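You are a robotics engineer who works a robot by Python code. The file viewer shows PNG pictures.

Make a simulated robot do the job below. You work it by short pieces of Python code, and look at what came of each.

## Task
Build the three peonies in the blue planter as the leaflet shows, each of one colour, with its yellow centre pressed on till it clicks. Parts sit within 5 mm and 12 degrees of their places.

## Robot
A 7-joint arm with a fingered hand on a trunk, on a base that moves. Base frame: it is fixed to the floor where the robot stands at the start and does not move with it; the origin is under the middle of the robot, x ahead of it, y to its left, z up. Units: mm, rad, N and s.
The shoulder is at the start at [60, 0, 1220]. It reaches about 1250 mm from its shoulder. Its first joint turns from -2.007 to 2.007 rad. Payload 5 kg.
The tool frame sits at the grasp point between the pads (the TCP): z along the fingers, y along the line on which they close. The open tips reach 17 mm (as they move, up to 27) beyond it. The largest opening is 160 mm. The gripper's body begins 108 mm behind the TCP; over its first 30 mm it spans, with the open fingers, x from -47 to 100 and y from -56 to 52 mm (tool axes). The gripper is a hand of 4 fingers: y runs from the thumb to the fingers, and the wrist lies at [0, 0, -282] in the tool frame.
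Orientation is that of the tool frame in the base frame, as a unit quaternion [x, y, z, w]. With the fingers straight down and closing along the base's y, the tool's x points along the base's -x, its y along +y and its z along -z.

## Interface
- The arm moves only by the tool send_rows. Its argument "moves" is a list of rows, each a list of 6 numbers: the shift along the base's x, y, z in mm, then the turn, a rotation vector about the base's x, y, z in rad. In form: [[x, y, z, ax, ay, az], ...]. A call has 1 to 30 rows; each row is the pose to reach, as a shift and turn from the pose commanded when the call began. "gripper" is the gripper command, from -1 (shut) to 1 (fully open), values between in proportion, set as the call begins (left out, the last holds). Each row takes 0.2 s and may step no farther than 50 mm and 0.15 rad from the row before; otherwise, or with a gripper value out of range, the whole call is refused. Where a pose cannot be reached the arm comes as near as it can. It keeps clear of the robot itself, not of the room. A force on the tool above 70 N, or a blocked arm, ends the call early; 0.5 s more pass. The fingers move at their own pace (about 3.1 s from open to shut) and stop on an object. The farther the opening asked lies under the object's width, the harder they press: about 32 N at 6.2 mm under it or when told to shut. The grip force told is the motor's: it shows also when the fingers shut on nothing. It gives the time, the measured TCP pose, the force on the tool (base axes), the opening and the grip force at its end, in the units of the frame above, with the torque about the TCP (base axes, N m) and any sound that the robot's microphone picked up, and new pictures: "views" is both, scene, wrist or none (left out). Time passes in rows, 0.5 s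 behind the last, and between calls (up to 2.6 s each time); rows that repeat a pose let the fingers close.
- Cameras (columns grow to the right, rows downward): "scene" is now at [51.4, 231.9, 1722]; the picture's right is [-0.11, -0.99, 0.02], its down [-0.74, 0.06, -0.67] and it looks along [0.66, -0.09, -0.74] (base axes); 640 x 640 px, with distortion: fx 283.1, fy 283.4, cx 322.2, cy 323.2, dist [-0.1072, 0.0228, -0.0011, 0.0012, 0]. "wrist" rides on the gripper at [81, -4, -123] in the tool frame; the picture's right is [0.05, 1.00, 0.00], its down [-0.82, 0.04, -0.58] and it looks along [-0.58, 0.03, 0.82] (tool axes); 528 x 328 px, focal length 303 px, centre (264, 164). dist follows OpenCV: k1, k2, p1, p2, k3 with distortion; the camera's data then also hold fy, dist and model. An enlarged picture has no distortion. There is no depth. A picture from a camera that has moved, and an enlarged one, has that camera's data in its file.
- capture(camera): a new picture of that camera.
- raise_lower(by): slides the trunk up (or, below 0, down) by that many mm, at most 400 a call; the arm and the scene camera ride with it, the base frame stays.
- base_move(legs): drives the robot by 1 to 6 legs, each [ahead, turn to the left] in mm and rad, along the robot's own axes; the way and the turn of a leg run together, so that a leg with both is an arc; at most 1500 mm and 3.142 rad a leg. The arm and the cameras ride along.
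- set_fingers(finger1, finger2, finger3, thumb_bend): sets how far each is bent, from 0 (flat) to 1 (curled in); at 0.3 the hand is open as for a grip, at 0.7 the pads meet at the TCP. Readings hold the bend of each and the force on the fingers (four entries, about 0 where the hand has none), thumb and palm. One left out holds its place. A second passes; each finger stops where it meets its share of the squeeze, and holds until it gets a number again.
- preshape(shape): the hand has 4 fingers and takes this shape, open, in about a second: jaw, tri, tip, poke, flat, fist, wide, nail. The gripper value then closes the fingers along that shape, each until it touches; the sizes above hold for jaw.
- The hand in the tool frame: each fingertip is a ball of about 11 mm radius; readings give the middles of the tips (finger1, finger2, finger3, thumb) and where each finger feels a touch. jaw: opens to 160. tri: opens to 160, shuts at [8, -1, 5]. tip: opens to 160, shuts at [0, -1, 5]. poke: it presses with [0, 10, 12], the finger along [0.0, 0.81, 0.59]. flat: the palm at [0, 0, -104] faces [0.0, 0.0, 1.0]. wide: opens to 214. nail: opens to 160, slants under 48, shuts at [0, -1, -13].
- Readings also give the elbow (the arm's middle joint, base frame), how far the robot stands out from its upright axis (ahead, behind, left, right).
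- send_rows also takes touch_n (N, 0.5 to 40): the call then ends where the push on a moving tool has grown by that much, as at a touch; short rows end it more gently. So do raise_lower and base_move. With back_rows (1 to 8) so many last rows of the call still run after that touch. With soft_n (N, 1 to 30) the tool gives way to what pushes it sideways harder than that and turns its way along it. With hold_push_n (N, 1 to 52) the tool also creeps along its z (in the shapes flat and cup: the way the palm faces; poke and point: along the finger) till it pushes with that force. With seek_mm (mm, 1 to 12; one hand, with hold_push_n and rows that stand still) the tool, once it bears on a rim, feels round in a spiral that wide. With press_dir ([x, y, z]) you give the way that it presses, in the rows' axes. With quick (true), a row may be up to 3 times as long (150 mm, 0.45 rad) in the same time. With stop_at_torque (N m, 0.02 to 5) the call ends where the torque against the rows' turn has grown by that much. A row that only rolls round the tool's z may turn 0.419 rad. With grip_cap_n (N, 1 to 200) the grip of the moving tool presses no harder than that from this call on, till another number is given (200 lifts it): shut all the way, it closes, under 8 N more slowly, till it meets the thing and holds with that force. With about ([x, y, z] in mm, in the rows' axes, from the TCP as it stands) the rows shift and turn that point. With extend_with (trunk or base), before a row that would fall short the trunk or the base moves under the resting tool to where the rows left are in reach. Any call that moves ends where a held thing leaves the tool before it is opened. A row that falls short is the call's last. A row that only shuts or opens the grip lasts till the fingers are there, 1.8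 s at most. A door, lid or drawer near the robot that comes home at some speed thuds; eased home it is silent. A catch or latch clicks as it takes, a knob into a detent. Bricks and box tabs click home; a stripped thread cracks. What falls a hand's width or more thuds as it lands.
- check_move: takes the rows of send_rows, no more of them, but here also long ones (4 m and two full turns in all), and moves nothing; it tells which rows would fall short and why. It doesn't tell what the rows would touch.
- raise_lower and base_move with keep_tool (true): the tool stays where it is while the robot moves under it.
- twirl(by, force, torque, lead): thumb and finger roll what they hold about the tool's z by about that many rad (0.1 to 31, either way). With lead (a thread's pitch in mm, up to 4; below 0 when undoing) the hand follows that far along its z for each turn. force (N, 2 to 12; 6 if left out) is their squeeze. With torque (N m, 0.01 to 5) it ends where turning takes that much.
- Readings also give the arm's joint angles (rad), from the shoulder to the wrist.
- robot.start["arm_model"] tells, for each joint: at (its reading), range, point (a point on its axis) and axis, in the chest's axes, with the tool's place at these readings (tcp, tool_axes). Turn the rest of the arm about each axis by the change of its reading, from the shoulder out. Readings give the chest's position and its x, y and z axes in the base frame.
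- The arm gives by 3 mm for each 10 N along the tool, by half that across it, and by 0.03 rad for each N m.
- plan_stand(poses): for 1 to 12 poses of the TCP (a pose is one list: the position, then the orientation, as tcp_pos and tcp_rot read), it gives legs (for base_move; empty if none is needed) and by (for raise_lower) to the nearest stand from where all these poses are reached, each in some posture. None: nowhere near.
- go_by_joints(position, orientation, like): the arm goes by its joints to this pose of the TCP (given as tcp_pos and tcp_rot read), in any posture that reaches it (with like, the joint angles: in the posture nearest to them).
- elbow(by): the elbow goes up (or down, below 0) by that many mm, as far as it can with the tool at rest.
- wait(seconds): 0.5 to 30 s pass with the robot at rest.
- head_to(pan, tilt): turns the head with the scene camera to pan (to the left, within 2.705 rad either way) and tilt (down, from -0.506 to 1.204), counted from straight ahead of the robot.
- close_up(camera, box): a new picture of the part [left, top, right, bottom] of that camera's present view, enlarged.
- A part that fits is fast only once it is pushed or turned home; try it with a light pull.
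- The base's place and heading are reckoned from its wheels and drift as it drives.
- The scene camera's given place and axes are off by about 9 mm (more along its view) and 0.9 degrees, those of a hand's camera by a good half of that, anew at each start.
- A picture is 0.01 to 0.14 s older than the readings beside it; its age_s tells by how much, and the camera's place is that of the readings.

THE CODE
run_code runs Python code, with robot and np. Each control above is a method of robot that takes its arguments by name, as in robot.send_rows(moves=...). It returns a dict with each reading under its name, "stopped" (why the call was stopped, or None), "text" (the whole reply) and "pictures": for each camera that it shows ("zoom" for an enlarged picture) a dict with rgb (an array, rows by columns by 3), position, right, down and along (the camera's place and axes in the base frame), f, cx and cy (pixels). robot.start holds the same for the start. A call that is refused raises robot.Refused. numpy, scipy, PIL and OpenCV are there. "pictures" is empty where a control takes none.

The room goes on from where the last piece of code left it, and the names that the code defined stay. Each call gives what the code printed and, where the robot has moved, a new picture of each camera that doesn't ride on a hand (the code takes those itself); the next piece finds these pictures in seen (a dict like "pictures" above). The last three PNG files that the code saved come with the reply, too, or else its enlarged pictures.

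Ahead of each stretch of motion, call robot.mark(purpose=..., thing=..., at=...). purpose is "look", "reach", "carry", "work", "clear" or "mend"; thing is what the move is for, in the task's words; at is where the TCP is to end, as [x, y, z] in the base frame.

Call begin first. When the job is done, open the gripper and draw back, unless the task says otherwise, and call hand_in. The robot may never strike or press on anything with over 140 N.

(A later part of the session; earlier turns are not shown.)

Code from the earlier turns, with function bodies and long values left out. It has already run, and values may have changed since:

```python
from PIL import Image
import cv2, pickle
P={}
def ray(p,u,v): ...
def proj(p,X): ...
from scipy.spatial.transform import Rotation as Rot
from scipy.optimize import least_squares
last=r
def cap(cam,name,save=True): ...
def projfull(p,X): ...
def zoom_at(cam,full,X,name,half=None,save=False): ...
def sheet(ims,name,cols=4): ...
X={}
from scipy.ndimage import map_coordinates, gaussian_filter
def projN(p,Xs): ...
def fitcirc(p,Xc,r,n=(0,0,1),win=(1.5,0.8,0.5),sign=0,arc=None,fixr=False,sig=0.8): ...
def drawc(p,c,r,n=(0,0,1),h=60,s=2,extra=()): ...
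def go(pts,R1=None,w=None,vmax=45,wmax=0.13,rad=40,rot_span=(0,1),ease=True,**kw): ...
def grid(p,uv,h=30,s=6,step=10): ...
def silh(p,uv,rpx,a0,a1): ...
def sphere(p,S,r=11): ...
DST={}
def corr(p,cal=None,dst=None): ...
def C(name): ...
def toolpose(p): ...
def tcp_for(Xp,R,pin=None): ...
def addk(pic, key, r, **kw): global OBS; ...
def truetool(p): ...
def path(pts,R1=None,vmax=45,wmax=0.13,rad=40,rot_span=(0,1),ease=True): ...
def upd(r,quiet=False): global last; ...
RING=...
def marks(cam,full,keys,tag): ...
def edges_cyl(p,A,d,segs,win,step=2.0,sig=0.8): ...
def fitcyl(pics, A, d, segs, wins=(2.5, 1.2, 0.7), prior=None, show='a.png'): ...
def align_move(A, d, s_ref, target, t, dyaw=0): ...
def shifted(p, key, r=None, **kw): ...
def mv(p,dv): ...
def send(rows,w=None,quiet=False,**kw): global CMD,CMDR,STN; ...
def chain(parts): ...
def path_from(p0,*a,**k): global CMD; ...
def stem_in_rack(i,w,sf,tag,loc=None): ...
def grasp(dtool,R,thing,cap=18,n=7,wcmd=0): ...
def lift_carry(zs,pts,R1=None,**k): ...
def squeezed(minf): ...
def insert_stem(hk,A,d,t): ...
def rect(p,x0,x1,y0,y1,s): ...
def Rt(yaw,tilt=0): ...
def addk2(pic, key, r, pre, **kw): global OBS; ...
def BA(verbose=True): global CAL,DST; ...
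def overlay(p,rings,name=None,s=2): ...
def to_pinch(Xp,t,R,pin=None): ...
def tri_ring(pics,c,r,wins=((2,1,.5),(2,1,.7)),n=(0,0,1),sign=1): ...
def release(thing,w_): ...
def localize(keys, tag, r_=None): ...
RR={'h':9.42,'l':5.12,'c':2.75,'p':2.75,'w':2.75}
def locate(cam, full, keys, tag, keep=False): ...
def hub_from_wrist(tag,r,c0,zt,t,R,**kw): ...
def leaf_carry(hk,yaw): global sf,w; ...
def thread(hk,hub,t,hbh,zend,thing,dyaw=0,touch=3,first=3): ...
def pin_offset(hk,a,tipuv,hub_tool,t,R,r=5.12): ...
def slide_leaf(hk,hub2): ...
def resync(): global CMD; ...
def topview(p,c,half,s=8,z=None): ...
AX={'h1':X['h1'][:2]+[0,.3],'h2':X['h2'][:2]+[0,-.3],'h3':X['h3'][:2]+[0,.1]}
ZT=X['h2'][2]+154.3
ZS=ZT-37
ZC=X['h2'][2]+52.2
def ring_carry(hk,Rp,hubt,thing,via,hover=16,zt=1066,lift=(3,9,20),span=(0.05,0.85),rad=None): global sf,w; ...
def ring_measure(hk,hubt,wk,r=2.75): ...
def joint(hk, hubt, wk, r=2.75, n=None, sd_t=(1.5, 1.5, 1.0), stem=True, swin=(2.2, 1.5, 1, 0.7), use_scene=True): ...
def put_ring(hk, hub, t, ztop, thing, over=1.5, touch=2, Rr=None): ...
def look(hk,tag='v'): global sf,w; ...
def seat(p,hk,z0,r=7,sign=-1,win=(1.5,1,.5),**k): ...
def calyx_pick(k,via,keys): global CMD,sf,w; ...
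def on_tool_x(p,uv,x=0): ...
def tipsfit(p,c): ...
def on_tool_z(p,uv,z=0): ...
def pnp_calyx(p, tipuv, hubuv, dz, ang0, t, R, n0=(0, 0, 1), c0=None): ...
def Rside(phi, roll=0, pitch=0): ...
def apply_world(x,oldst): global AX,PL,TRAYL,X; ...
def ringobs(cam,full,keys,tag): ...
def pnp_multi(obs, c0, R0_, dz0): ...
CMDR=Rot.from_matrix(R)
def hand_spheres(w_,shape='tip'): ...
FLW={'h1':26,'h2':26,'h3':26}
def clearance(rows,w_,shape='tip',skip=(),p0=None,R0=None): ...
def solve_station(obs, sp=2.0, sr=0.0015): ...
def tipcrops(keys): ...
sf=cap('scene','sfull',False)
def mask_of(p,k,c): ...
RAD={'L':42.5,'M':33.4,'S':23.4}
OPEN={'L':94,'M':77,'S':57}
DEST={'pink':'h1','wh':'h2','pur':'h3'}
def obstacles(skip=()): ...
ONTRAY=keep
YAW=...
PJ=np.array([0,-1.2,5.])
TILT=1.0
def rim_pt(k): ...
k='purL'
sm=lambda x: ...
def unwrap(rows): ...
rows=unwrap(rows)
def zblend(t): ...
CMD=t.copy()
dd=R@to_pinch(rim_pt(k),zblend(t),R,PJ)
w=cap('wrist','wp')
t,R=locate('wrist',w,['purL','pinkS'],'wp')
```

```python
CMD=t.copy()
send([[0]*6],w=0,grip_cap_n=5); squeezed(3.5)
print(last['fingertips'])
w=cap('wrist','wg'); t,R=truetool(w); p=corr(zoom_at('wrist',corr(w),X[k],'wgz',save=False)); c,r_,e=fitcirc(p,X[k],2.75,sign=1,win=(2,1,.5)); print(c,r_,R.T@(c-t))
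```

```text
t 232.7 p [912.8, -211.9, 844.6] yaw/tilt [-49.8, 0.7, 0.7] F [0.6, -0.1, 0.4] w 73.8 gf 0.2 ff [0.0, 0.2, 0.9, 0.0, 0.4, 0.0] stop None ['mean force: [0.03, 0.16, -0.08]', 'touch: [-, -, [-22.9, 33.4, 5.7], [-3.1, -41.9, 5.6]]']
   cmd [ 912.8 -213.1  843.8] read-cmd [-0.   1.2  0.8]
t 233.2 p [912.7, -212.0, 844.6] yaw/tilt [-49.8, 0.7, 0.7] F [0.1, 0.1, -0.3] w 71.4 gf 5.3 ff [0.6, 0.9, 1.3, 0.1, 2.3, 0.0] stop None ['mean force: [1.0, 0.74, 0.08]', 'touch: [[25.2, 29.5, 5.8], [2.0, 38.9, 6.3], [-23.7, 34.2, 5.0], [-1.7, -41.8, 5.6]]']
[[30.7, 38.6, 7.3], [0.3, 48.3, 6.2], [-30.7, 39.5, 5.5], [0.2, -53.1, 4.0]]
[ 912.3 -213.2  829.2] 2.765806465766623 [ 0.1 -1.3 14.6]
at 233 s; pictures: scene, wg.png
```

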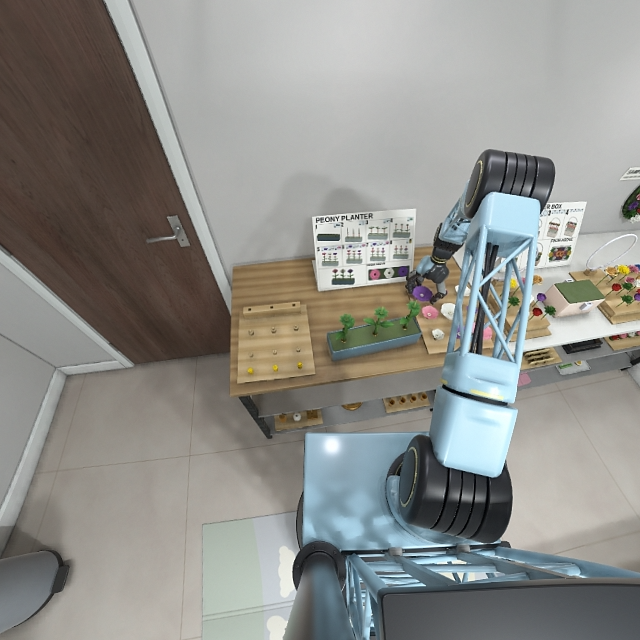

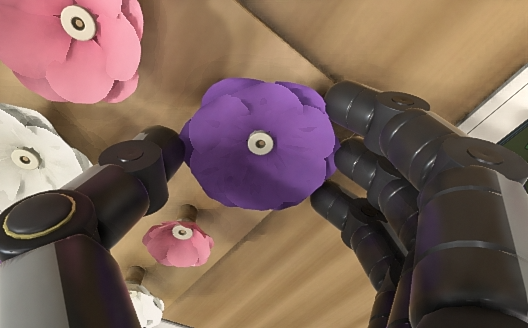

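```python
NAME={'L':'large','M':'middle','S':'small'}; COL={'pink':'pink','wh':'white','pur':'purple'}
def thing_of(k): return '%s %s petals'%(NAME[k[-1]],COL[k[:-1]])
def held_clear(rows,ht,Rr_):
    O_,N_=obstacles(); best=(1e9,)
    S_=np.array([[ht[0]+rr*np.cos(a_),ht[1]+rr*np.sin(a_),ht[2]-hh,3] for a_ in np.arange(0,6.28,.4) for rr,hh in ((Rr_-2,9),(Rr_*.6,1),(4,-4))])
    rr=np.concatenate([np.linspace(rows[i],rows[i+1],4,endpoint=False) for i in range(len(rows)-1)]+[rows[-1:]])
    for j,row in enumerate(rr):
        Pw=CMD+row[:3]+(Rot.from_rotvec(row[3:])*CMDR).apply(S_[:,:3]); D=np.linalg.norm(Pw[:,None]-O_[None,:,:3],axis=2)-S_[:,3:4]-O_[None,:,3]
        i,m=np.unravel_index(D.argmin(),D.shape)
        if D[i,m]<best[0]: best=(round(D[i,m],1),j/4,N_[m])
    return best
def petal_carry(k,ht,hover=16):
    global w,sf
    hk=DEST[k[:-1]]; Rp=Rt(YAW[k][1],TILT); ONTRAY.remove(k) if k in ONTRAY else None
    T=tcp_for([*AX[hk],ZT+hover],Rp,np.array(ht)); zt=T[2]+20
    v=np.r_[AX['h3'],0]-np.r_[CMD[:2],0]; L_=np.linalg.norm(v); mid=np.r_[CMD[:2],0]+v*max(0,(L_-135))/L_; mid[2]=zt
    r1=np.array([[0,0,z,0,0,0] for z in (3,9,20)],float)
    r2=path_from(CMD+[0,0,20],[[CMD[0],CMD[1],930],mid,[T[0],T[1],zt],T],Rp,rad=[50,55,20],rot_span=(.12,.9))
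    r2=r2[1:] if np.linalg.norm(r2[1,:3])<35 else r2
    rows=chain([r1,r2]); c1=clearance(rows[4:],2*RAD[k[-1]]-4,'jaw',p0=CMD,skip=()); c2=held_clear(rows[3:],ht,RAD[k[-1]]); print('   rows',len(rows),'hand',clearance(rows[5:]-rows[5],2*RAD[k[-1]]-4,'jaw',p0=CMD+rows[5,:3],R0=Rot.from_rotvec(rows[5,3:])*CMDR),'ring',c2)
    assert c2[0]>4
    robot.mark(purpose='carry',thing=thing_of(k),at=T.tolist())
    send(rows); assert not last['stopped']
    w=cap('wrist','wc'); sf=cap('scene','sfull',False); zoom_at('scene',corr(sf),X[hk]+[0,0,120],'sc')
    locate('scene',sf,['h1','h2','h3'],'sm')
    return joint(hk,ht,[q for q in ONTRAY][:6]+['h%d'%i for i in (1,2,3) if 'h%d'%i==hk],stem=True)
ht=R.T@(c-t)
hub,t,R=petal_carry('purL',ht)
```

```text
rows 14 hand (np.float64(45.2), 9.0, [0.0, -53.5, 4.0, 12.0], 'stemh3') ring (np.float64(9.6), 10.0, 'stemh3')
t 236.4 p [727.2, -99.7, 1053.8] yaw/tilt [-42.0, 0.4, 0.8] F [-0.3, 0.2, 0.7] w 70.0 gf 5.4 ff [1.6, 1.6, 1.4, 0.1, 4.1, 0.0] stop None ['touch: [[25.2, 30.2, 4.8], [2.5, 39.0, 5.0], [-23.1, 33.4, 4.9], [-1.2, -42.2, 7.0]]']
   cmd [ 726.   -99.4 1052.9] read-cmd [ 1.2 -0.3  0.9]
   h1 [0.1 0.5] 9.44 0.102 
   h2 [0.1 0.5] 9.48 0.163 
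   h3 [-0.1  0.7] 9.51 0.156 
   scene station [-0.  -0.1  0. ] 0.2
   pinkL [-2.1  0.4] 2.82 0.24 DROPPED
   whL [-0.5  1.5] 2.73 0.032 
   purM [ 0.8 -1.3] 3.75 0.232 DROPPED
   whM [-1.3  1.9] 2.7 0.046 
   pinkM [-1.8  0.5] 1.92 0.121 DROPPED
   purS [-0.9  2. ] 2.72 0.034 
   h3 [-0.3 -0.9] 7.36 0.218 DROPPED
   wrist ring [ 726.2  -99.7 1037.2] 2.76 0.021 scene ring [ 726.3 -100.7 1037.2] 2.69 0.062 True edges 9
   station [-0.2 -0.6  0.6] cost 4.1 hub [ 726.4 -100.7 1037.2] sd [0.6 0.4 0.8] in tool [-0.2 -1.4 15.2] OFF AXIS [ 1.3 -0.6] above tip 14.9
at 236 s; pictures: scene, wc.png, a.png
```

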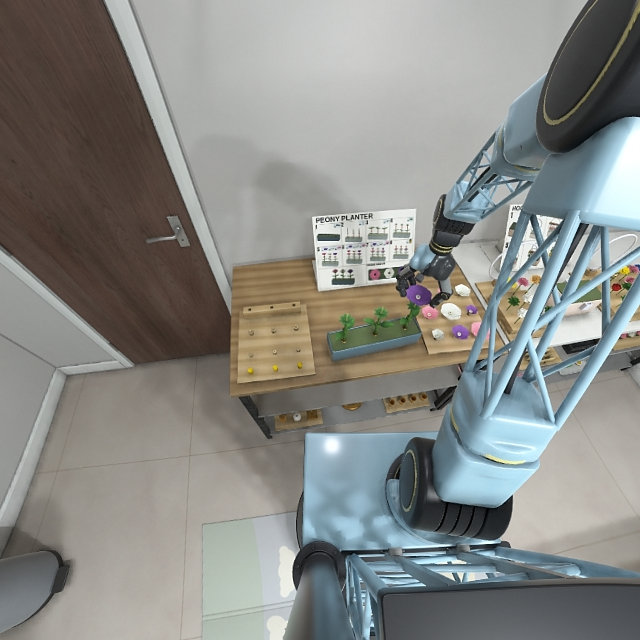

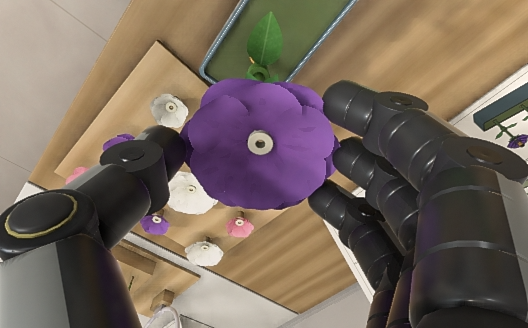

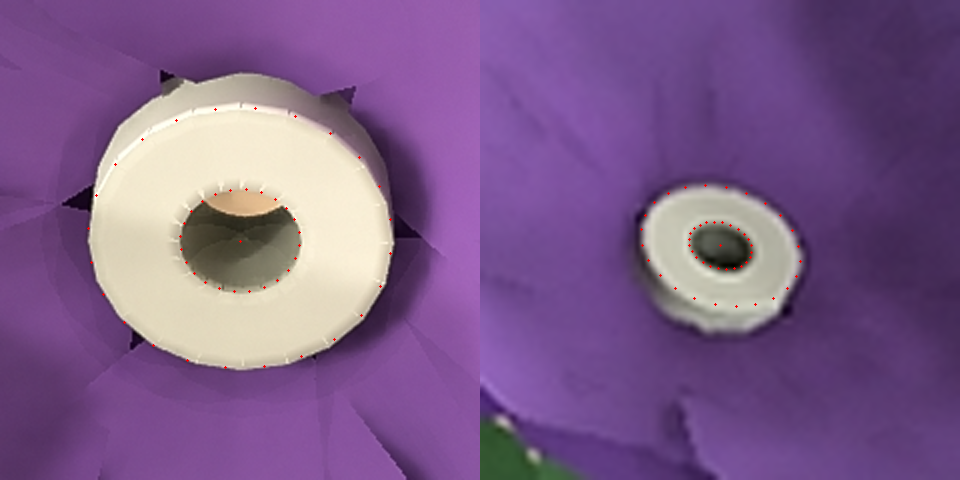

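```python
put_ring('h3',hub,t,ZS+15,thing_of('purL'),over=0,touch=1.5)
look('h3')
```

```text
t 238.3 p [725.2, -100.3, 1036.6] yaw/tilt [-41.9, 0.4, 0.7] F [0.2, -0.5, 1.4] w 54.3 gf 5.2 ff [0.0, 0.1, 0.3, 0.0, 1.3, 0.0] stop stopped in row 7: the held thing left the tool; the commanded pose is now the measured one ['touch: [-, -, -, [-0.5, -44.3, 15.1]]', 'stopped in row 7: the held thing left the tool; the commanded pose is now the measured one']
   cmd [ 724.7  -98.8 1036.6] read-cmd [ 0.5 -1.5  0. ]
   went -17.2 of -36.9
   cam tool [ 724.8 -100.2 1036. ]
at 238 s; pictures: scene, b.png
```

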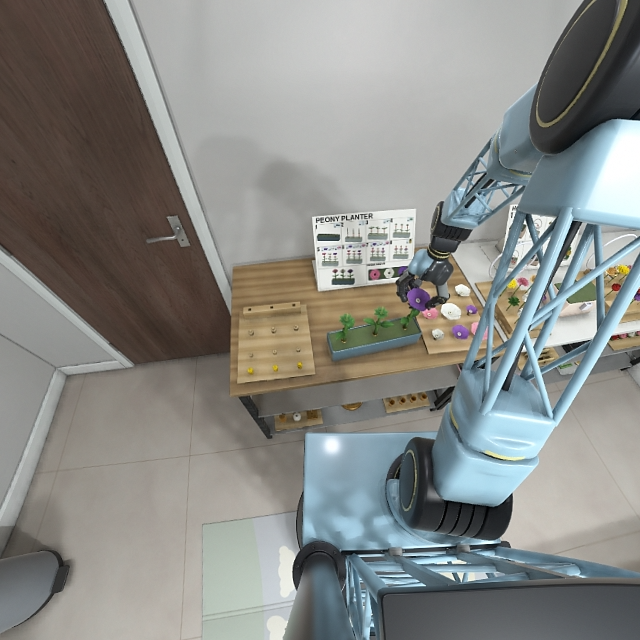

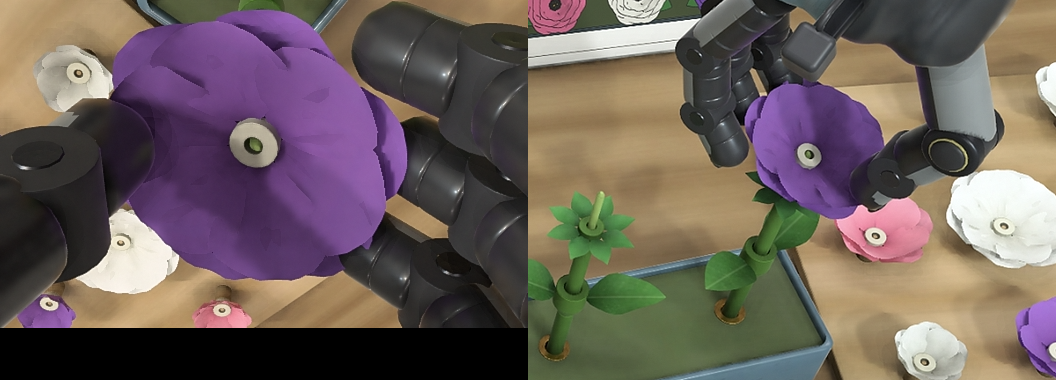

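```python
w=cap('wrist','wx'); sf=cap('scene','sfull',False); t,R=toolpose(w)
g=np.r_[AX['h3'],ZT]
a=corr(zoom_at('wrist',corr(w),g,'z1',half=44,save=True)); s=corr(zoom_at('scene',corr(sf),g,'z2'))
Image.fromarray(grid(s,proj(s,g),h=110,s=4,step=20)).save('a.png'); print(proj(a,g),proj(s,g))
```

```text
[263.9 164.1] [310.8 322.9]
at 238 s; pictures: wx.png, z1.png, a.png
```

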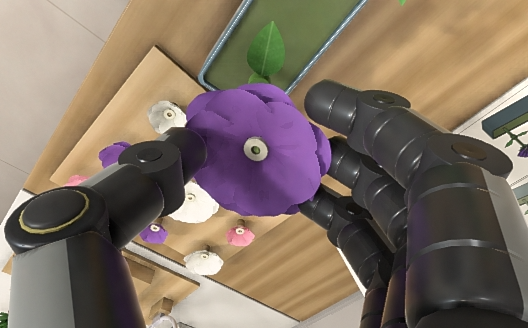

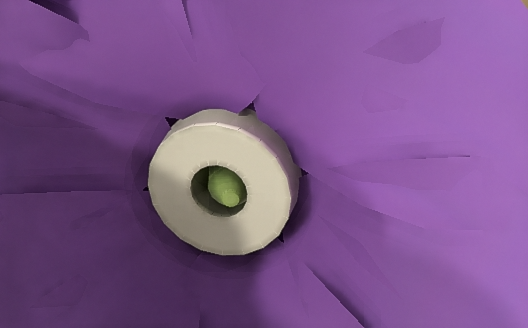

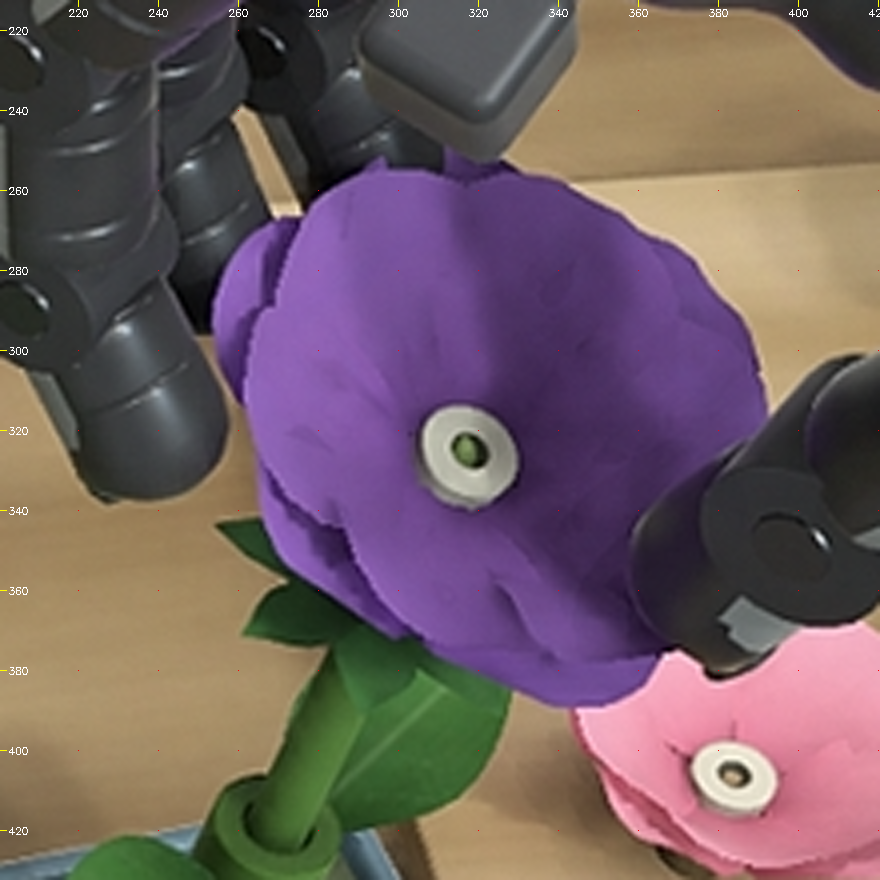

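```python
robot.mark(purpose='mend',thing=thing_of('purL'),at=CMD.tolist())
send([[0]*6],w=92)
look('h3')
```

```text
t 240.2 p [725.0, -99.4, 1036.6] yaw/tilt [-42.0, 0.5, 0.9] F [0.1, 1.0, 0.4] w 92.1 gf 0.0 ff [0.0, 0.0, 0.1, 0.1, 0.0, 0.0] stop None ['mean force: [0.21, 0.16, 0.11]']
   cmd [ 724.7  -98.8 1036.6] read-cmd [ 0.3 -0.6  0. ]
   cam tool [ 724.9  -98.8 1034.7]
at 240 s; pictures: scene, b.png
```

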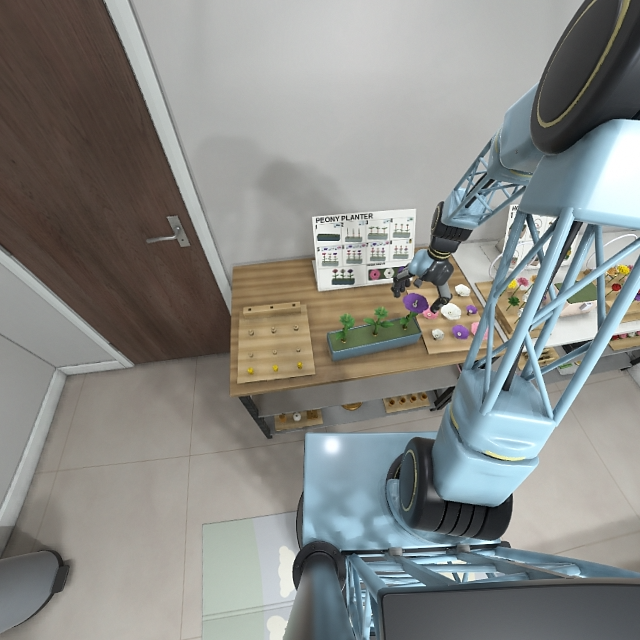

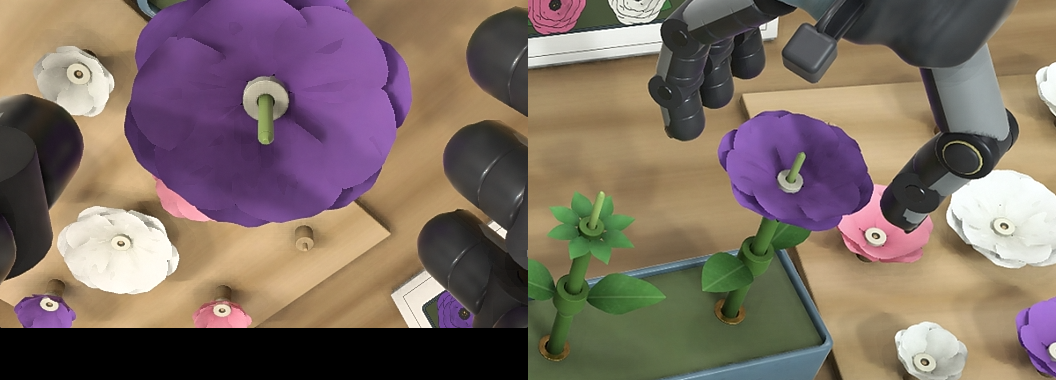

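```python
locate('scene',sf,['h1','h2','h3'],'sm'); t,R=locate('wrist',w,['whL','whS','pinkS','whM'],'wm')
W=corr(w); a=corr(zoom_at('wrist',W,np.r_[AX['h3'],ZT-12],'z1',save=False)); s=C('vs')
print(proj(a,np.r_[AX['h3'],ZT]))
seat(a,'h3',ZS+12); seat(s,'h3',ZS+12)
ims=[cv2.resize(overlay(a,[(np.r_[AX['h3'],ZS+12],7),(np.r_[AX['h3'],ZT],.8)]),(792,492))]
for k_ in ('h3','h2'):
    g=np.r_[AX[k_],ZT]; im=grid(s,proj(s,g),h=15,s=12,step=5); print(k_,proj(s,g)); ims.append(im)
Image.fromarray(ims[0]).save('a.png'); sheet(ims[1:],'b.png',2)
```

```text
h1 [0.2 0.6] 9.43 0.132 
   h2 [0.  0.6] 9.5 0.14 
   h3 [0.  0.8] 9.5 0.17 
   scene station [-0.  -0.1  0. ] 0.2
   whL [0.1 1.7] 2.73 0.034 
   whS [0.6 1.4] 2.72 0.022 
   pinkS [-0.4  1.6] 2.73 0.024 
   whM [-0.7  2.1] 2.72 0.037 
   wrist station [-0.7 -0.4  1.1] 1.7
   tool [ 724.2  -99.3 1035.9] -cmd [-0.5 -0.5 -0.7]
[265.7 229.3]
  ring z 1000.4 above shoulder 15.0 r 7.05 e 0.04 side 0.2
  ring z 999.1 above shoulder 13.8 r 7.03 e 0.15 side 0.7
h3 [332.9 272. ]
h2 [133.9 310.7]
at 240 s; pictures: a.png, b.png
```

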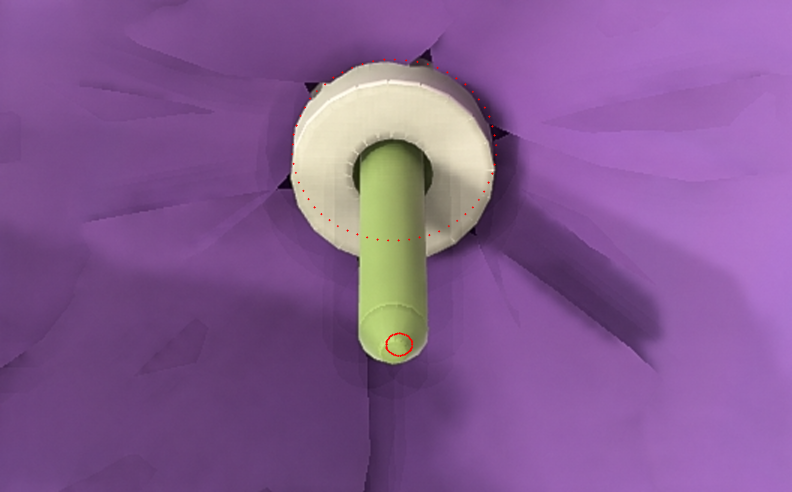

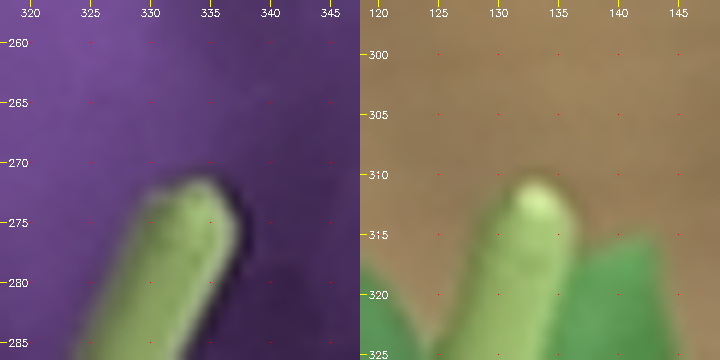

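```python
FLW['h3']=43; TILTS={'L':1.8,'M':2.0,'S':2.4}; HT=7.0
def petal_reach(k,via,keys,hov=28):
    global w,CMD,TILT
    resync(); TILT=TILTS[k[-1]]; Rg=Rt(YAW[k][0],TILT); T=tcp_for(rim_pt(k),Rg,PJ)
    rows=path(via+[T+[0,0,120],T+[0,0,hov]],Rg,rad=[20]+[70]*(len(via)-1)+[60],rot_span=(.1,.85),wmax=.14)
    c1=clearance(rows[2:]-rows[2]*[1,1,1,0,0,0],max(OPEN[k[-1]],last['gripper_width']),'jaw',p0=CMD+rows[2,:3]); print('   rows',len(rows),c1); assert c1[0]>3
    robot.mark(purpose='reach',thing=thing_of(k),at=T.tolist())
    send(rows,w=OPEN[k[-1]])
    w=cap('wrist','wp'); t,R=locate('wrist',w,keys,'wp'); CMD=t.copy(); dd=R@to_pinch(rim_pt(k),zblend(t),R,PJ); print('   to go',dd)
    go([CMD+dd],None,vmax=12)
    w=cap('wrist','wp'); t,R=locate('wrist',w,keys,'wp'); CMD=t.copy(); e=to_pinch(rim_pt(k),zblend(t),R,PJ); print('   LEFT',e)
    return e,R
def petal_close(k,e,R,cap_=7):
    global w
    dd=R@e if np.abs(e*[.6,.4,1]).max()>1.0 else np.zeros(3)
    robot.mark(purpose='reach',thing=thing_of(k),at=(CMD+dd).tolist())
    if np.abs(dd).max()>0: send([[*dd,0,0,0]],quiet=True)
    send([[0]*6],w=0,grip_cap_n=cap_); ok=squeezed(cap_*.7)
    print('   tips',last['fingertips'])
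    w=cap('wrist','wg'); t,R=truetool(w); t=zblend(t); p=corr(zoom_at('wrist',corr(w),X[k],'wgz')); c,r_,e_=fitcirc(p,X[k],2.75,sign=1,win=(2,1,.5))
    t0,R=truetool(w); pos=p['position']; dz=t[2]-t0[2]; c=pos+(c-pos)*(pos[2]+dz-c[2])/(pos[2]-c[2]); ht=R.T@(c-t0); print('   hub in tool',ht,round(r_,2))
    return ok,ht
k='pinkL'
e,R=petal_reach(k,[CMD+[0,0,25],[728,-260,1040]],['pinkL','purM'])
```

```text
rows 19 (np.float64(18.8), 17.0, [0.0, -60.0, 4.0, 12.0], 'pinkL')
t 244.4 p [729.6, -409.9, 872.7] yaw/tilt [-134.7, 1.4, -1.0] F [-0.2, 0.3, 0.0] w 93.3 gf 0.1 ff [0.0, 0.0, 0.0, 0.0, 0.1, 0.1] stop None []
   cmd [ 730.8 -409.4  871.4] read-cmd [-1.2 -0.5  1.3]
   pinkL [-1.1 -0.2] 2.74 0.011 
   purM [-1.1 -0.2] 2.76 0.01 
   wrist station [ 0.9  0.2 -0.1] 0.5
   tool [ 729.9 -410.   871.5] -cmd [-1.  -0.7  0.2]
   to go [  1.    0.6 -28.6]
t 245.6 p [729.9, -407.7, 841.4] yaw/tilt [-135.2, 1.2, -1.0] F [-0.1, 0.0, 0.4] w 93.3 gf 0.1 ff [0.0, 0.0, 0.1, 0.1, 0.0, 0.0] stop None []
   cmd [ 730.8 -409.4  842.9] read-cmd [-0.9  1.7 -1.5]
   pinkL [ 0.1 -0.2] 2.76 0.01 
   purM [0.1 0.1] 2.77 0.009 
   wrist station [-0.2 -0.  -0.3] 0.1
   tool [ 730.7 -409.3  841.1] -cmd [-0.2  0.1 -1.8]
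   LEFT [ 0.1  0.2 -2.1]
at 246 s; pictures: scene, wp.png
```

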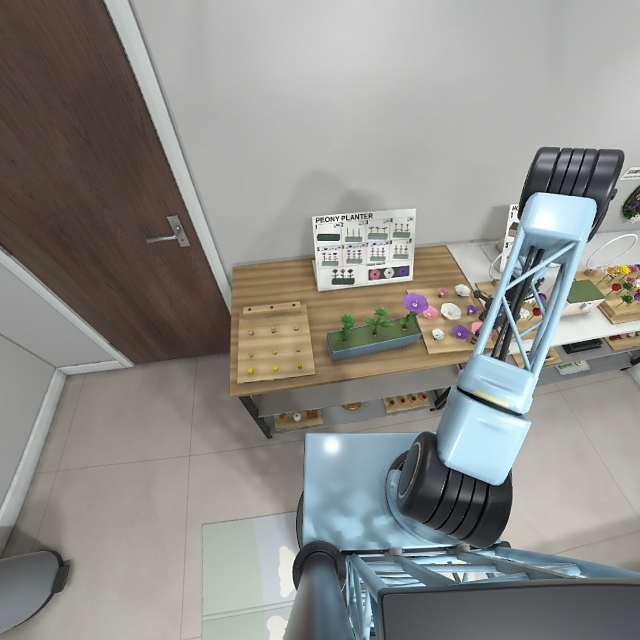

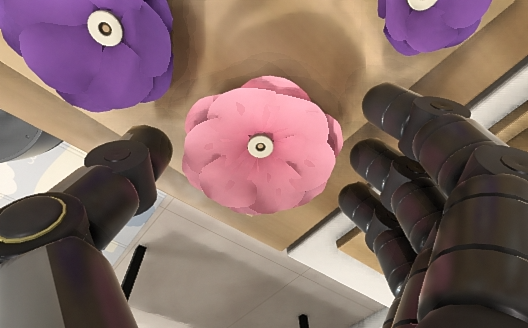

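```python
ok,ht=petal_close(k,e,R)
def touch_offsets():
    import ast
    l=[x for x in last['text'].split('\n') if x.startswith('touch')]
    if not l: return None
    tt=ast.literal_eval(l[0][7:].replace('-,','None,').replace('-]','None]'))
    return [None if q is None else round(q[2]-z0,1) for q,z0 in zip(tt,(6.2,6.2,6.2,4.0))]
print(touch_offsets())
if ok and all(q is None or abs(q)<3 for q in touch_offsets()):
    hub,t,R=petal_carry(k,ht,hover=17); print(touch_offsets())
```

```text
t 247.5 p [731.3, -410.2, 846.2] yaw/tilt [-135.2, 1.3, -1.0] F [0.1, -0.7, 1.2] w 75.1 gf 0.1 ff [0.1, 0.2, 0.5, 0.1, 0.6, 0.0] stop None ['mean force: [0.06, 0.26, 0.23]', 'touch: [-, -, [-26.2, 32.8, 7.9], [-2.9, -42.8, 6.1]]']
   cmd [ 730.8 -409.4  843.2] read-cmd [ 0.5 -0.8  3. ]
t 248.0 p [731.3, -410.2, 846.1] yaw/tilt [-135.2, 1.3, -1.0] F [0.4, -0.7, 0.1] w 73.2 gf 5.9 ff [0.9, 0.0, 0.1, 0.2, 0.5, 0.0] stop None ['mean force: [0.27, -0.5, 0.07]', 'touch: [[25.8, 28.1, 7.8], -, -, [-3.6, -43.4, 5.9]]']
   tips [[29.9, 36.2, 5.6], [-0.1, 50.7, 6.4], [-30.1, 41.6, 4.8], [-0.3, -54.9, 4.4]]
   hub in tool [-1.9 -2.6 16.1] 2.75
[1.6, None, None, 1.9]
   rows 20 hand (np.float64(45.1), 15.0, [0.0, -53.5, 4.0, 12.0], 'stemh1') ring (np.float64(10.5), 16.0, 'stemh1')
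t 252.6 p [672.0, 123.7, 1056.9] yaw/tilt [-67.0, 1.6, 0.8] F [-1.4, -0.9, -1.2] w 69.7 gf 6.7 ff [2.1, 2.0, 2.4, 0.1, 6.1, 0.1] stop None ['touch: [[26.6, 28.0, 6.4], [1.4, 39.3, 7.6], [-25.5, 33.3, 9.3], [-1.7, -41.6, 7.8]]']
   cmd [ 671.8  126.  1055.5] read-cmd [ 0.2 -2.3  1.4]
   h1 [0.2 0.6] 9.52 0.116 
   h2 [0.2 0.6] 9.42 0.148 
   h3 [-0.1  0.6] 9.46 0.161 
   scene station [-0.  -0.1 -0. ] 0.3
   whL [-1.6 -1.5] 4.62 0.231 DROPPED
   purM [-0.6  2.3] 2.69 0.039 
   whM [-1.7  2.7] 2.71 0.056 
   pinkM [-0.7  1.6] 2.7 0.034 
   purS [-0.5  0.9] 2.54 0.132 DROPPED
   pinkS [-1.6  0.6] 1.51 0.198 DROPPED
   h1 [ 0.2 -0.1] 9.51 0.107 DROPPED
   wrist ring [ 669.9  121.7 1038.5] 2.71 0.032 scene ring [ 670.8  122.3 1038.5] 2.67 0.052 True edges 14
   station [-0.1  0.6  1. ] cost 4.9 hub [ 669.8  122.4 1039.9] sd [0.4 0.3 0.6] in tool [-1.1 -2.3 15.8] OFF AXIS [-0.8 -1. ] above tip 17.6
[0.2, 1.4, 3.1, 3.8]
at 253 s; pictures: scene, wg.png, wc.png, a.png
```

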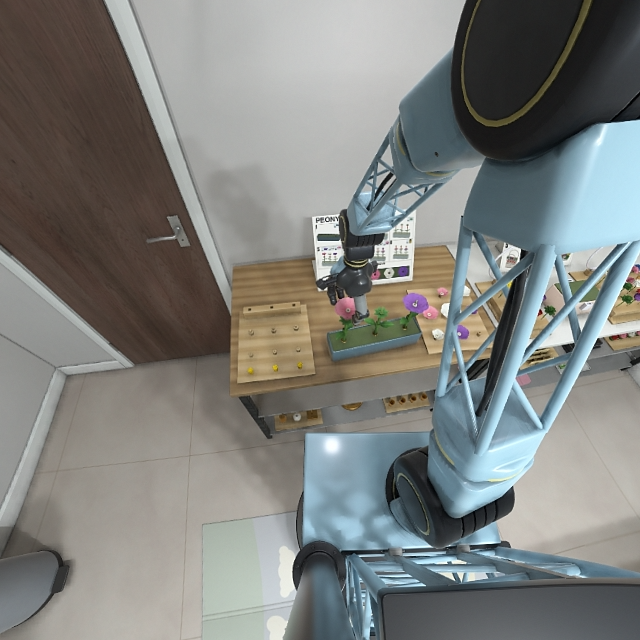

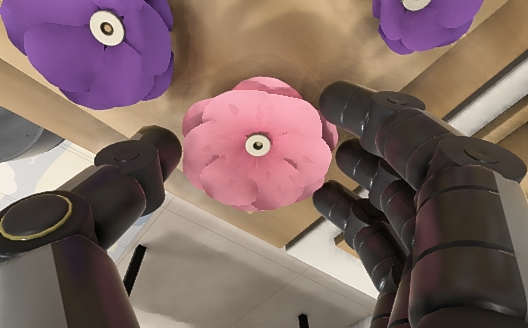

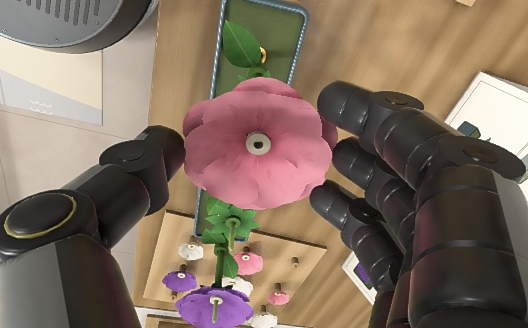

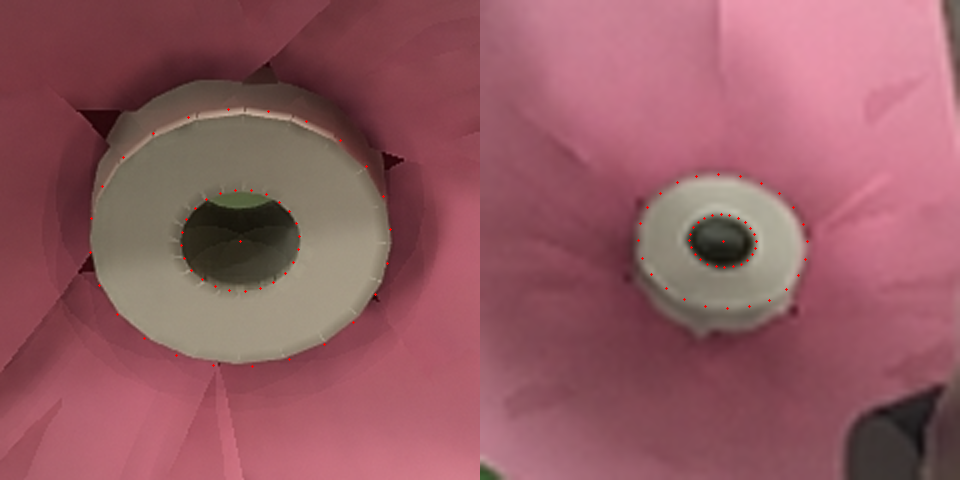

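```python
def hub_normal(t,R,hub,r=7):
    # normal of the hub from the shape of its two rings in the wrist picture
    a=corr(P['wm_hub']); im=a['rgb'].astype(float); im=np.stack([gaussian_filter(im[...,c],.8) for c in range(3)],-1)
    th=np.linspace(0,2*np.pi,90,endpoint=False); D=np.c_[np.cos(th),np.sin(th),0*th]; pts=[]
    for r0,wd in ((2.75,.45),(6.95,.7)):
        rs=np.linspace(r0-wd,r0+wd,41); uv=projN(a,hub+D[:,None]*rs[None,:,None])
        val=sum(map_coordinates(im[...,c],[uv[...,1],uv[...,0]],order=1) for c in range(3)); g=np.gradient(val,axis=1)*(1 if r0<5 else -1); i=g.argmax(1)
        pts+=[(ray(a,*uv[j,i[j]])[1],r0>5) for j in range(90) if 0<i[j]<40]
    Dd=np.array([q[0] for q in pts]); big=np.array([q[1] for q in pts]); o=a['position']
    def f(x):
        n_=np.r_[x[2:4],1]; n_/=np.linalg.norm(n_); c=hub+[x[0],x[1],0]; Q=o+Dd*(((c-o)@n_)/(Dd@n_))[:,None]
        return np.linalg.norm(Q-c,axis=1)-np.where(big,x[4],x[5])
    s_=least_squares(f,[0,0,0,0,6.95,2.75],loss='cauchy',f_scale=.05,x_scale=[1,1,.05,.05,1,1]); n_=np.r_[s_.x[2:4],1]; n_/=np.linalg.norm(n_)
    print('   hub tilt',np.degrees(n_[:2]),'radii',s_.x[4:].round(2).tolist()); return n_
def near_pin(k,hub,t,R,ht,gap=3.0):
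    global w,sf
    hk=DEST[k[:-1]]; n_=hub_normal(t,R,hub); bot=hub-HT*n_; off=AX[hk]-bot[:2]; dz=ZT+gap-bot[2]
    robot.mark(purpose='carry',thing=thing_of(k),at=(CMD+[*off,dz]).tolist())
    send([[*(off*.7),dz*.45,0,0,0],[*off,dz,0,0,0]]); print('   offsets',touch_offsets())
    w=cap('wrist','wc',False); sf=cap('scene','sfull',False); zoom_at('scene',corr(sf),X[hk]+[0,0,120],'sc')
    locate('scene',sf,['h1','h2','h3'],'sm')
    hub2,t,R=joint(hk,R.T@(hub-t),[q for q in ONTRAY][:6],sd_t=(.8,.8,.7)); n_=hub_normal(t,R,hub2); bot=hub2-HT*n_
    print('   BOTTOM OFF',bot[:2]-AX[hk],'gap',round(bot[2]-ZT,1)); return hub2,bot,t,R
hub,bot,t,R=near_pin(k,hub,t,R,ht)
```

```text
hub tilt [ 0.3 -2.3] radii [6.96, 2.75]
t 253.4 p [673.3, 125.5, 1049.7] yaw/tilt [-67.2, 1.5, 0.6] F [0.4, 0.2, -0.3] w 69.7 gf 7.2 ff [2.0, 2.0, 2.4, 0.0, 5.9, 0.0] stop None ['touch: [[26.8, 27.8, 6.7], [1.5, 38.9, 9.0], [-25.6, 32.3, 8.6], [-1.8, -42.4, 7.1]]']
   cmd [ 672.7  126.8 1047.9] read-cmd [ 0.6 -1.3  1.8]
   offsets [0.5, 2.8, 2.4, 3.1]
   h1 [0.1 0.7] 9.51 0.127 
   h2 [-0.1  0.7] 9.44 0.13 
   h3 [0.  0.8] 9.48 0.127 
   scene station [-0.  -0.1  0. ] 0.2
   whL [0.6 0.8] 4.06 0.254 DROPPED
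   purM [-0.7  0.3] 4.51 0.259 DROPPED
   whM [0.5 2.9] 4.26 0.193 DROPPED
   pinkM [-0.3 -0.7] 4.47 0.298 DROPPED
   purS [-0.2 -1.6] 3.44 0.131 DROPPED
   pinkS [-0.6 -0.4] 4.57 0.231 DROPPED
   wrist ring [ 671.9  125.2 1031.9] 2.71 0.032 scene ring [ 671.9  124.  1031.9] 2.66 0.078 True edges 3
   station [-0.2 -1.   0.4] cost 1.4 hub [ 671.8  124.  1032.1] sd [0.6 0.3 0.8] in tool [-1.3 -2.3 16. ] OFF AXIS [1.2 0.6] above tip 9.7
   hub tilt [-0.5 -2. ] radii [6.99, 2.74]
   BOTTOM OFF [1.3 0.9] gap 2.7
at 253 s; pictures: scene, a.png
```

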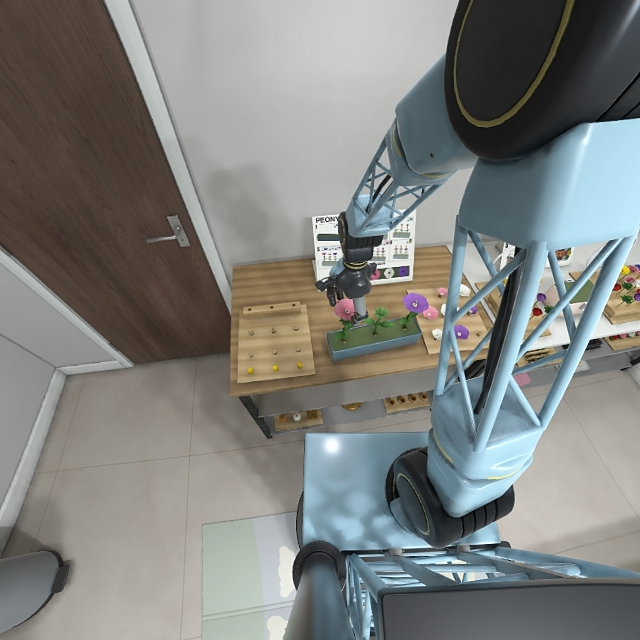

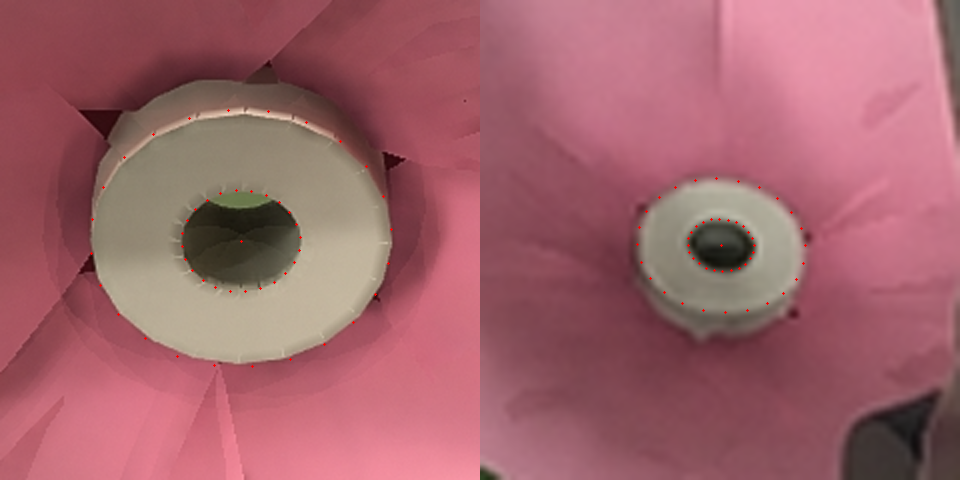

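```python
def coarse(p,c0,span=7,step=.4):
    im=gaussian_filter(p['rgb'].astype(float).min(-1),.8); g=np.arange(-span,span+.01,step); Gx,Gy=np.meshgrid(g,g); Cc=np.c_[Gx.ravel(),Gy.ravel(),0*Gx.ravel()]+c0
    th=np.linspace(0,2*np.pi,16,endpoint=False); D=np.c_[np.cos(th),np.sin(th),0*th]
    def ring(r_): uv=projN(p,Cc[:,None]+r_*D[None]); return map_coordinates(im,[uv[...,1],uv[...,0]],order=1,mode='nearest')
    sc=np.percentile(np.minimum(ring(3.7),ring(5.6)),20,axis=1)-np.median(ring(2.2),1); i=sc.argmax(); return Cc[i],sc[i]
_fit0=fitcirc
def joint(hk,hubt,wk,r=2.75,n=None,sd_t=(1.5,1.5,1.0),stem=True,swin=(2.2,1.5,1,.7),use_scene=True,extra=()):
    DST.pop(('wrist',w['st']),None); W=corr(w); t,R=truetool(w); obs=[]; msg=[]
    for k in wk:
        u,v=projfull(W,X[k])
        if not(5<u<523 and 5<v<323): continue
        p=corr(zoom_at('wrist',W,X[k],'wm_'+k)); r0,kw=RING[k[0]]; kw=dict(kw); kw['win']=(3,2,1,.6) if k[0] in 'hl' else (1,.7,.6)
        c0=X[k]
        if k[0] in 'pw':
            c0,sc=coarse(p,X[k])
            if sc<35: continue
        c,r_,e=fitcirc(p,c0,r0,**kw); ok=abs(r_/RR[k[0]]-1)<.05 and e<.11
        if ok: obs.append((X[k],c-p['position'])); msg.append((k,(c-X[k])[:2].round(1).tolist()))
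    for Xk,nm,u,v in extra: obs.append((Xk,ray(C(nm),u,v)[1]))
    E=np.zeros((0,4)); A=np.r_[AX[hk],ZC]; up=np.array([0,0,1.])
    hub0=t+R@np.array(hubt,float); nn=(0,0,1) if n is None else n
    a=corr(zoom_at('wrist',W,hub0,'wm_hub')); ca,ra,ea=fitcirc(a,coarse(a,hub0,4,.25)[0],r,n=nn,sign=1,win=(.8,.5))
    s=C('sc'); c0,sc=coarse(s,ca,4,.25); cs,rs_,es=fitcirc(s,c0,r,n=nn,sign=1,win=(1,.7)); so,sdv=ray(s,*proj(s,cs))
    use_scene=use_scene and abs(rs_/r-1)<.12 and es<.22 and sc>25
    print('   marks',msg,'\n   wrist ring',ca,round(ra,2),round(ea,3),'scene ring',cs,round(rs_,2),round(es,3),use_scene)
    pos=W['position']; va=ca-pos; tr=np.array(last['tcp_pos'])-t
    def f(x):
        Rr=Rot.from_rotvec(x[3:6]); h=x[6:]; pp=pos+x[:3]; rr=[x[:3]/1.0,x[3:6]/.0012,(x[:3]-tr)/1.6]
        for Xk,v in obs: vv=Rr.apply(v); rr.append(np.cross(Xk-pp,vv/np.linalg.norm(vv))/.4)
        vv=Rr.apply(va); rr.append(np.cross(h-pp,vv/np.linalg.norm(vv))/.1)
        if use_scene: rr.append(np.cross(h-so,sdv)/.25)
        rr.append((R.T@(h-t-x[:3])-hubt)/np.array(sd_t))
        return np.concatenate(rr)
    so_=least_squares(f,np.r_[np.zeros(6),ca],x_scale=[1,1,1,.001,.001,.001,1,1,1]); x=so_.x
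    sd=np.sqrt(np.diag(np.linalg.inv(so_.jac.T@so_.jac)))[6:]
    DST[('wrist',w['st'])]=x[:6]; t,R=truetool(w); hub=x[6:]
    print('   station',x[:3],'cost',round(so_.cost,1),'hub',hub,'sd',sd,'in tool',R.T@(hub-t),'OFF AXIS',hub[:2]-AX[hk],'above tip',round(hub[2]-ZT,1))
    a=corr(P['wm_hub']); sheet([drawc(a,hub,r,n=nn,h=100,s=2,extra=[(hub,7)]),drawc(s,hub,r,n=nn,h=33,s=6,extra=[(hub,7)])],'a.png',2)
    return hub,t,R
hub,t,R=joint('h1',np.array([-1.1,-2.3,15.8]),ONTRAY,sd_t=(.8,.8,.7)); n_=hub_normal(t,R,hub); bot=hub-HT*n_; print(bot[:2]-AX['h1'],bot[2]-ZT)
W=corr(w); sheet(tipcrops(('h2','h3')),'b.png',2)
```

```text
marks [('whL', [-1.2, 4.1]), ('purM', [-0.7, 4.5]), ('pinkM', [-0.7, 3.4]), ('whS', [-0.4, 3.7])] 
   wrist ring [ 671.9  125.2 1031.8] 2.71 0.031 scene ring [ 672.   123.9 1031.8] 2.65 0.079 True
   station [-0.5 -0.8  0.9] cost 3.4 hub [ 671.6  124.  1032.6] sd [0.4 0.3 0.6] in tool [-1.3 -2.3 16.1] OFF AXIS [1.  0.6] above tip 10.2
   hub tilt [-0.5 -1.7] radii [6.97, 2.74]
[1.1 0.8] 3.21796066829188
h2 [263.9 163.8]
h3 [263.9 342.3]
at 253 s; pictures: a.png, b.png
```

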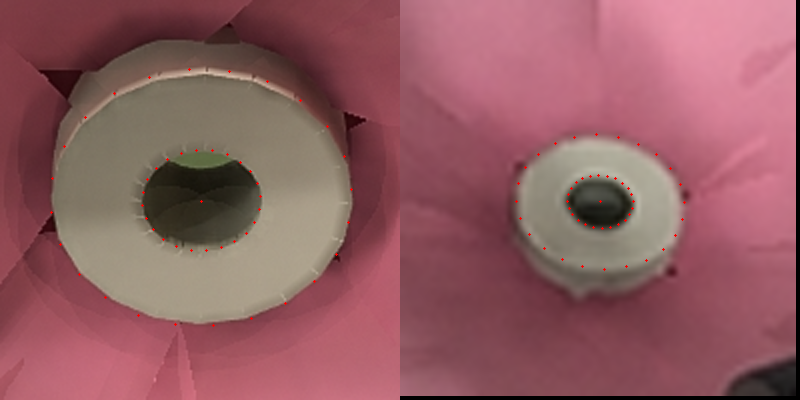

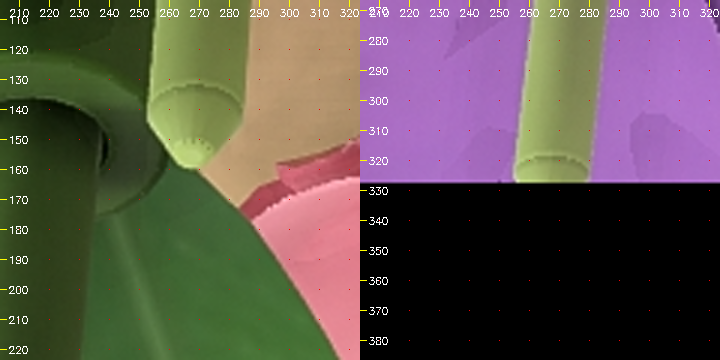

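```python
def engage(k,bot,gain=.75,depth=3.5):
    global w
    hk=DEST[k[:-1]]; off=gain*(AX[hk]-bot[:2]); dz=ZT-depth-bot[2]; gap=bot[2]-ZT
    robot.mark(purpose='carry',thing=thing_of(k),at=(CMD+[*off,dz]).tolist())
    zs=[-.6]+([-(gap-3)] if gap>5 else [])+list(np.linspace(-max(gap-1,1.5),dz,4))
    z0=CMD[2]; send([[*off,z,0,0,0] for z in zs],touch_n=1.2); print('   offsets',touch_offsets())
    w=cap('wrist','we',False); t,R=toolpose(w); p=corr(zoom_at('wrist',corr(w),np.r_[AX[hk],ZT+3],'wez',save=True))
    return bot[2]+HT+CMD[2]-z0
ztop=engage(k,bot)
```

```text
t 254.8 p [673.6, 126.4, 1043.5] yaw/tilt [-67.2, 1.7, 0.8] F [-0.6, -0.1, -0.1] w 69.6 gf 7.2 ff [1.5, 1.9, 2.7, 0.0, 5.8, 0.0] stop None ['touch: [[25.5, 28.1, 6.2], [2.7, 38.4, 9.3], [-25.5, 33.2, 8.5], [-2.4, -42.1, 6.6]]']
   cmd [ 671.9  126.2 1041.2] read-cmd [1.7 0.2 2.3]
   offsets [0.0, 3.1, 2.3, 2.6]
at 255 s; pictures: scene, wez.png
```

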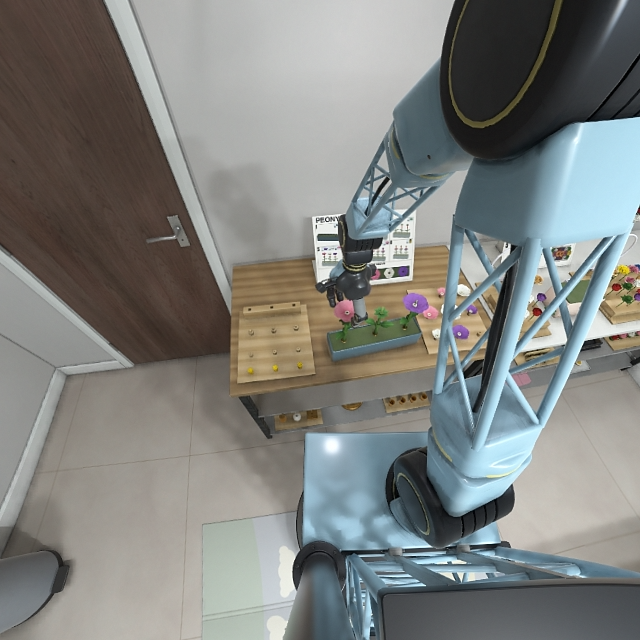

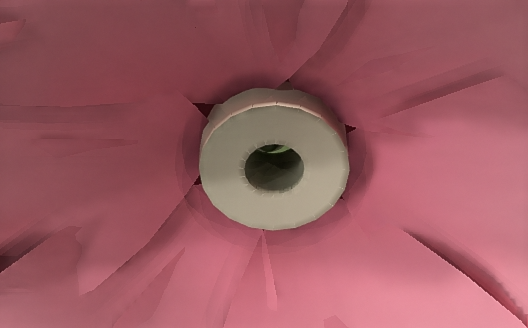

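```python
SEAT={'L':ZS+14,'M':ZS+21,'S':ZS+28}; ABOVE={'L':3.5,'M':6,'S':10}
def lower(k,ztop,dtool=(0,0)):
    hk=DEST[k[:-1]]; dz=SEAT[k[-1]]+ABOVE[k[-1]]-ztop; off=CMDR.apply([*dtool,0])[:2]
    robot.mark(purpose='carry',thing=thing_of(k),at=(CMD+[*off,dz]).tolist())
    n=max(1,int(np.ceil(-dz/4))); zs=dz*(np.arange(1,n+1)/n)
    send([[*off,z,0,0,0] for z in zs],touch_n=1.5); print('   offsets',touch_offsets())
    look(hk)
lower(k,ztop,(0,-.6))
```

```text
t 256.5 p [671.4, 126.4, 1019.7] yaw/tilt [-67.2, 1.5, 0.8] F [0.6, -0.2, 0.7] w 69.6 gf 7.3 ff [1.5, 1.8, 2.7, 0.0, 5.8, 0.0] stop None ['touch: [[25.9, 28.5, 6.8], [1.7, 38.8, 9.3], [-24.9, 32.7, 9.5], [-2.1, -41.6, 7.0]]']
   cmd [ 671.3  125.9 1018.2] read-cmd [0.1 0.5 1.5]
   offsets [0.6, 3.1, 3.3, 3.0]
   cam tool [ 670.5  127.  1017.6]
at 256 s; pictures: scene, b.png
```

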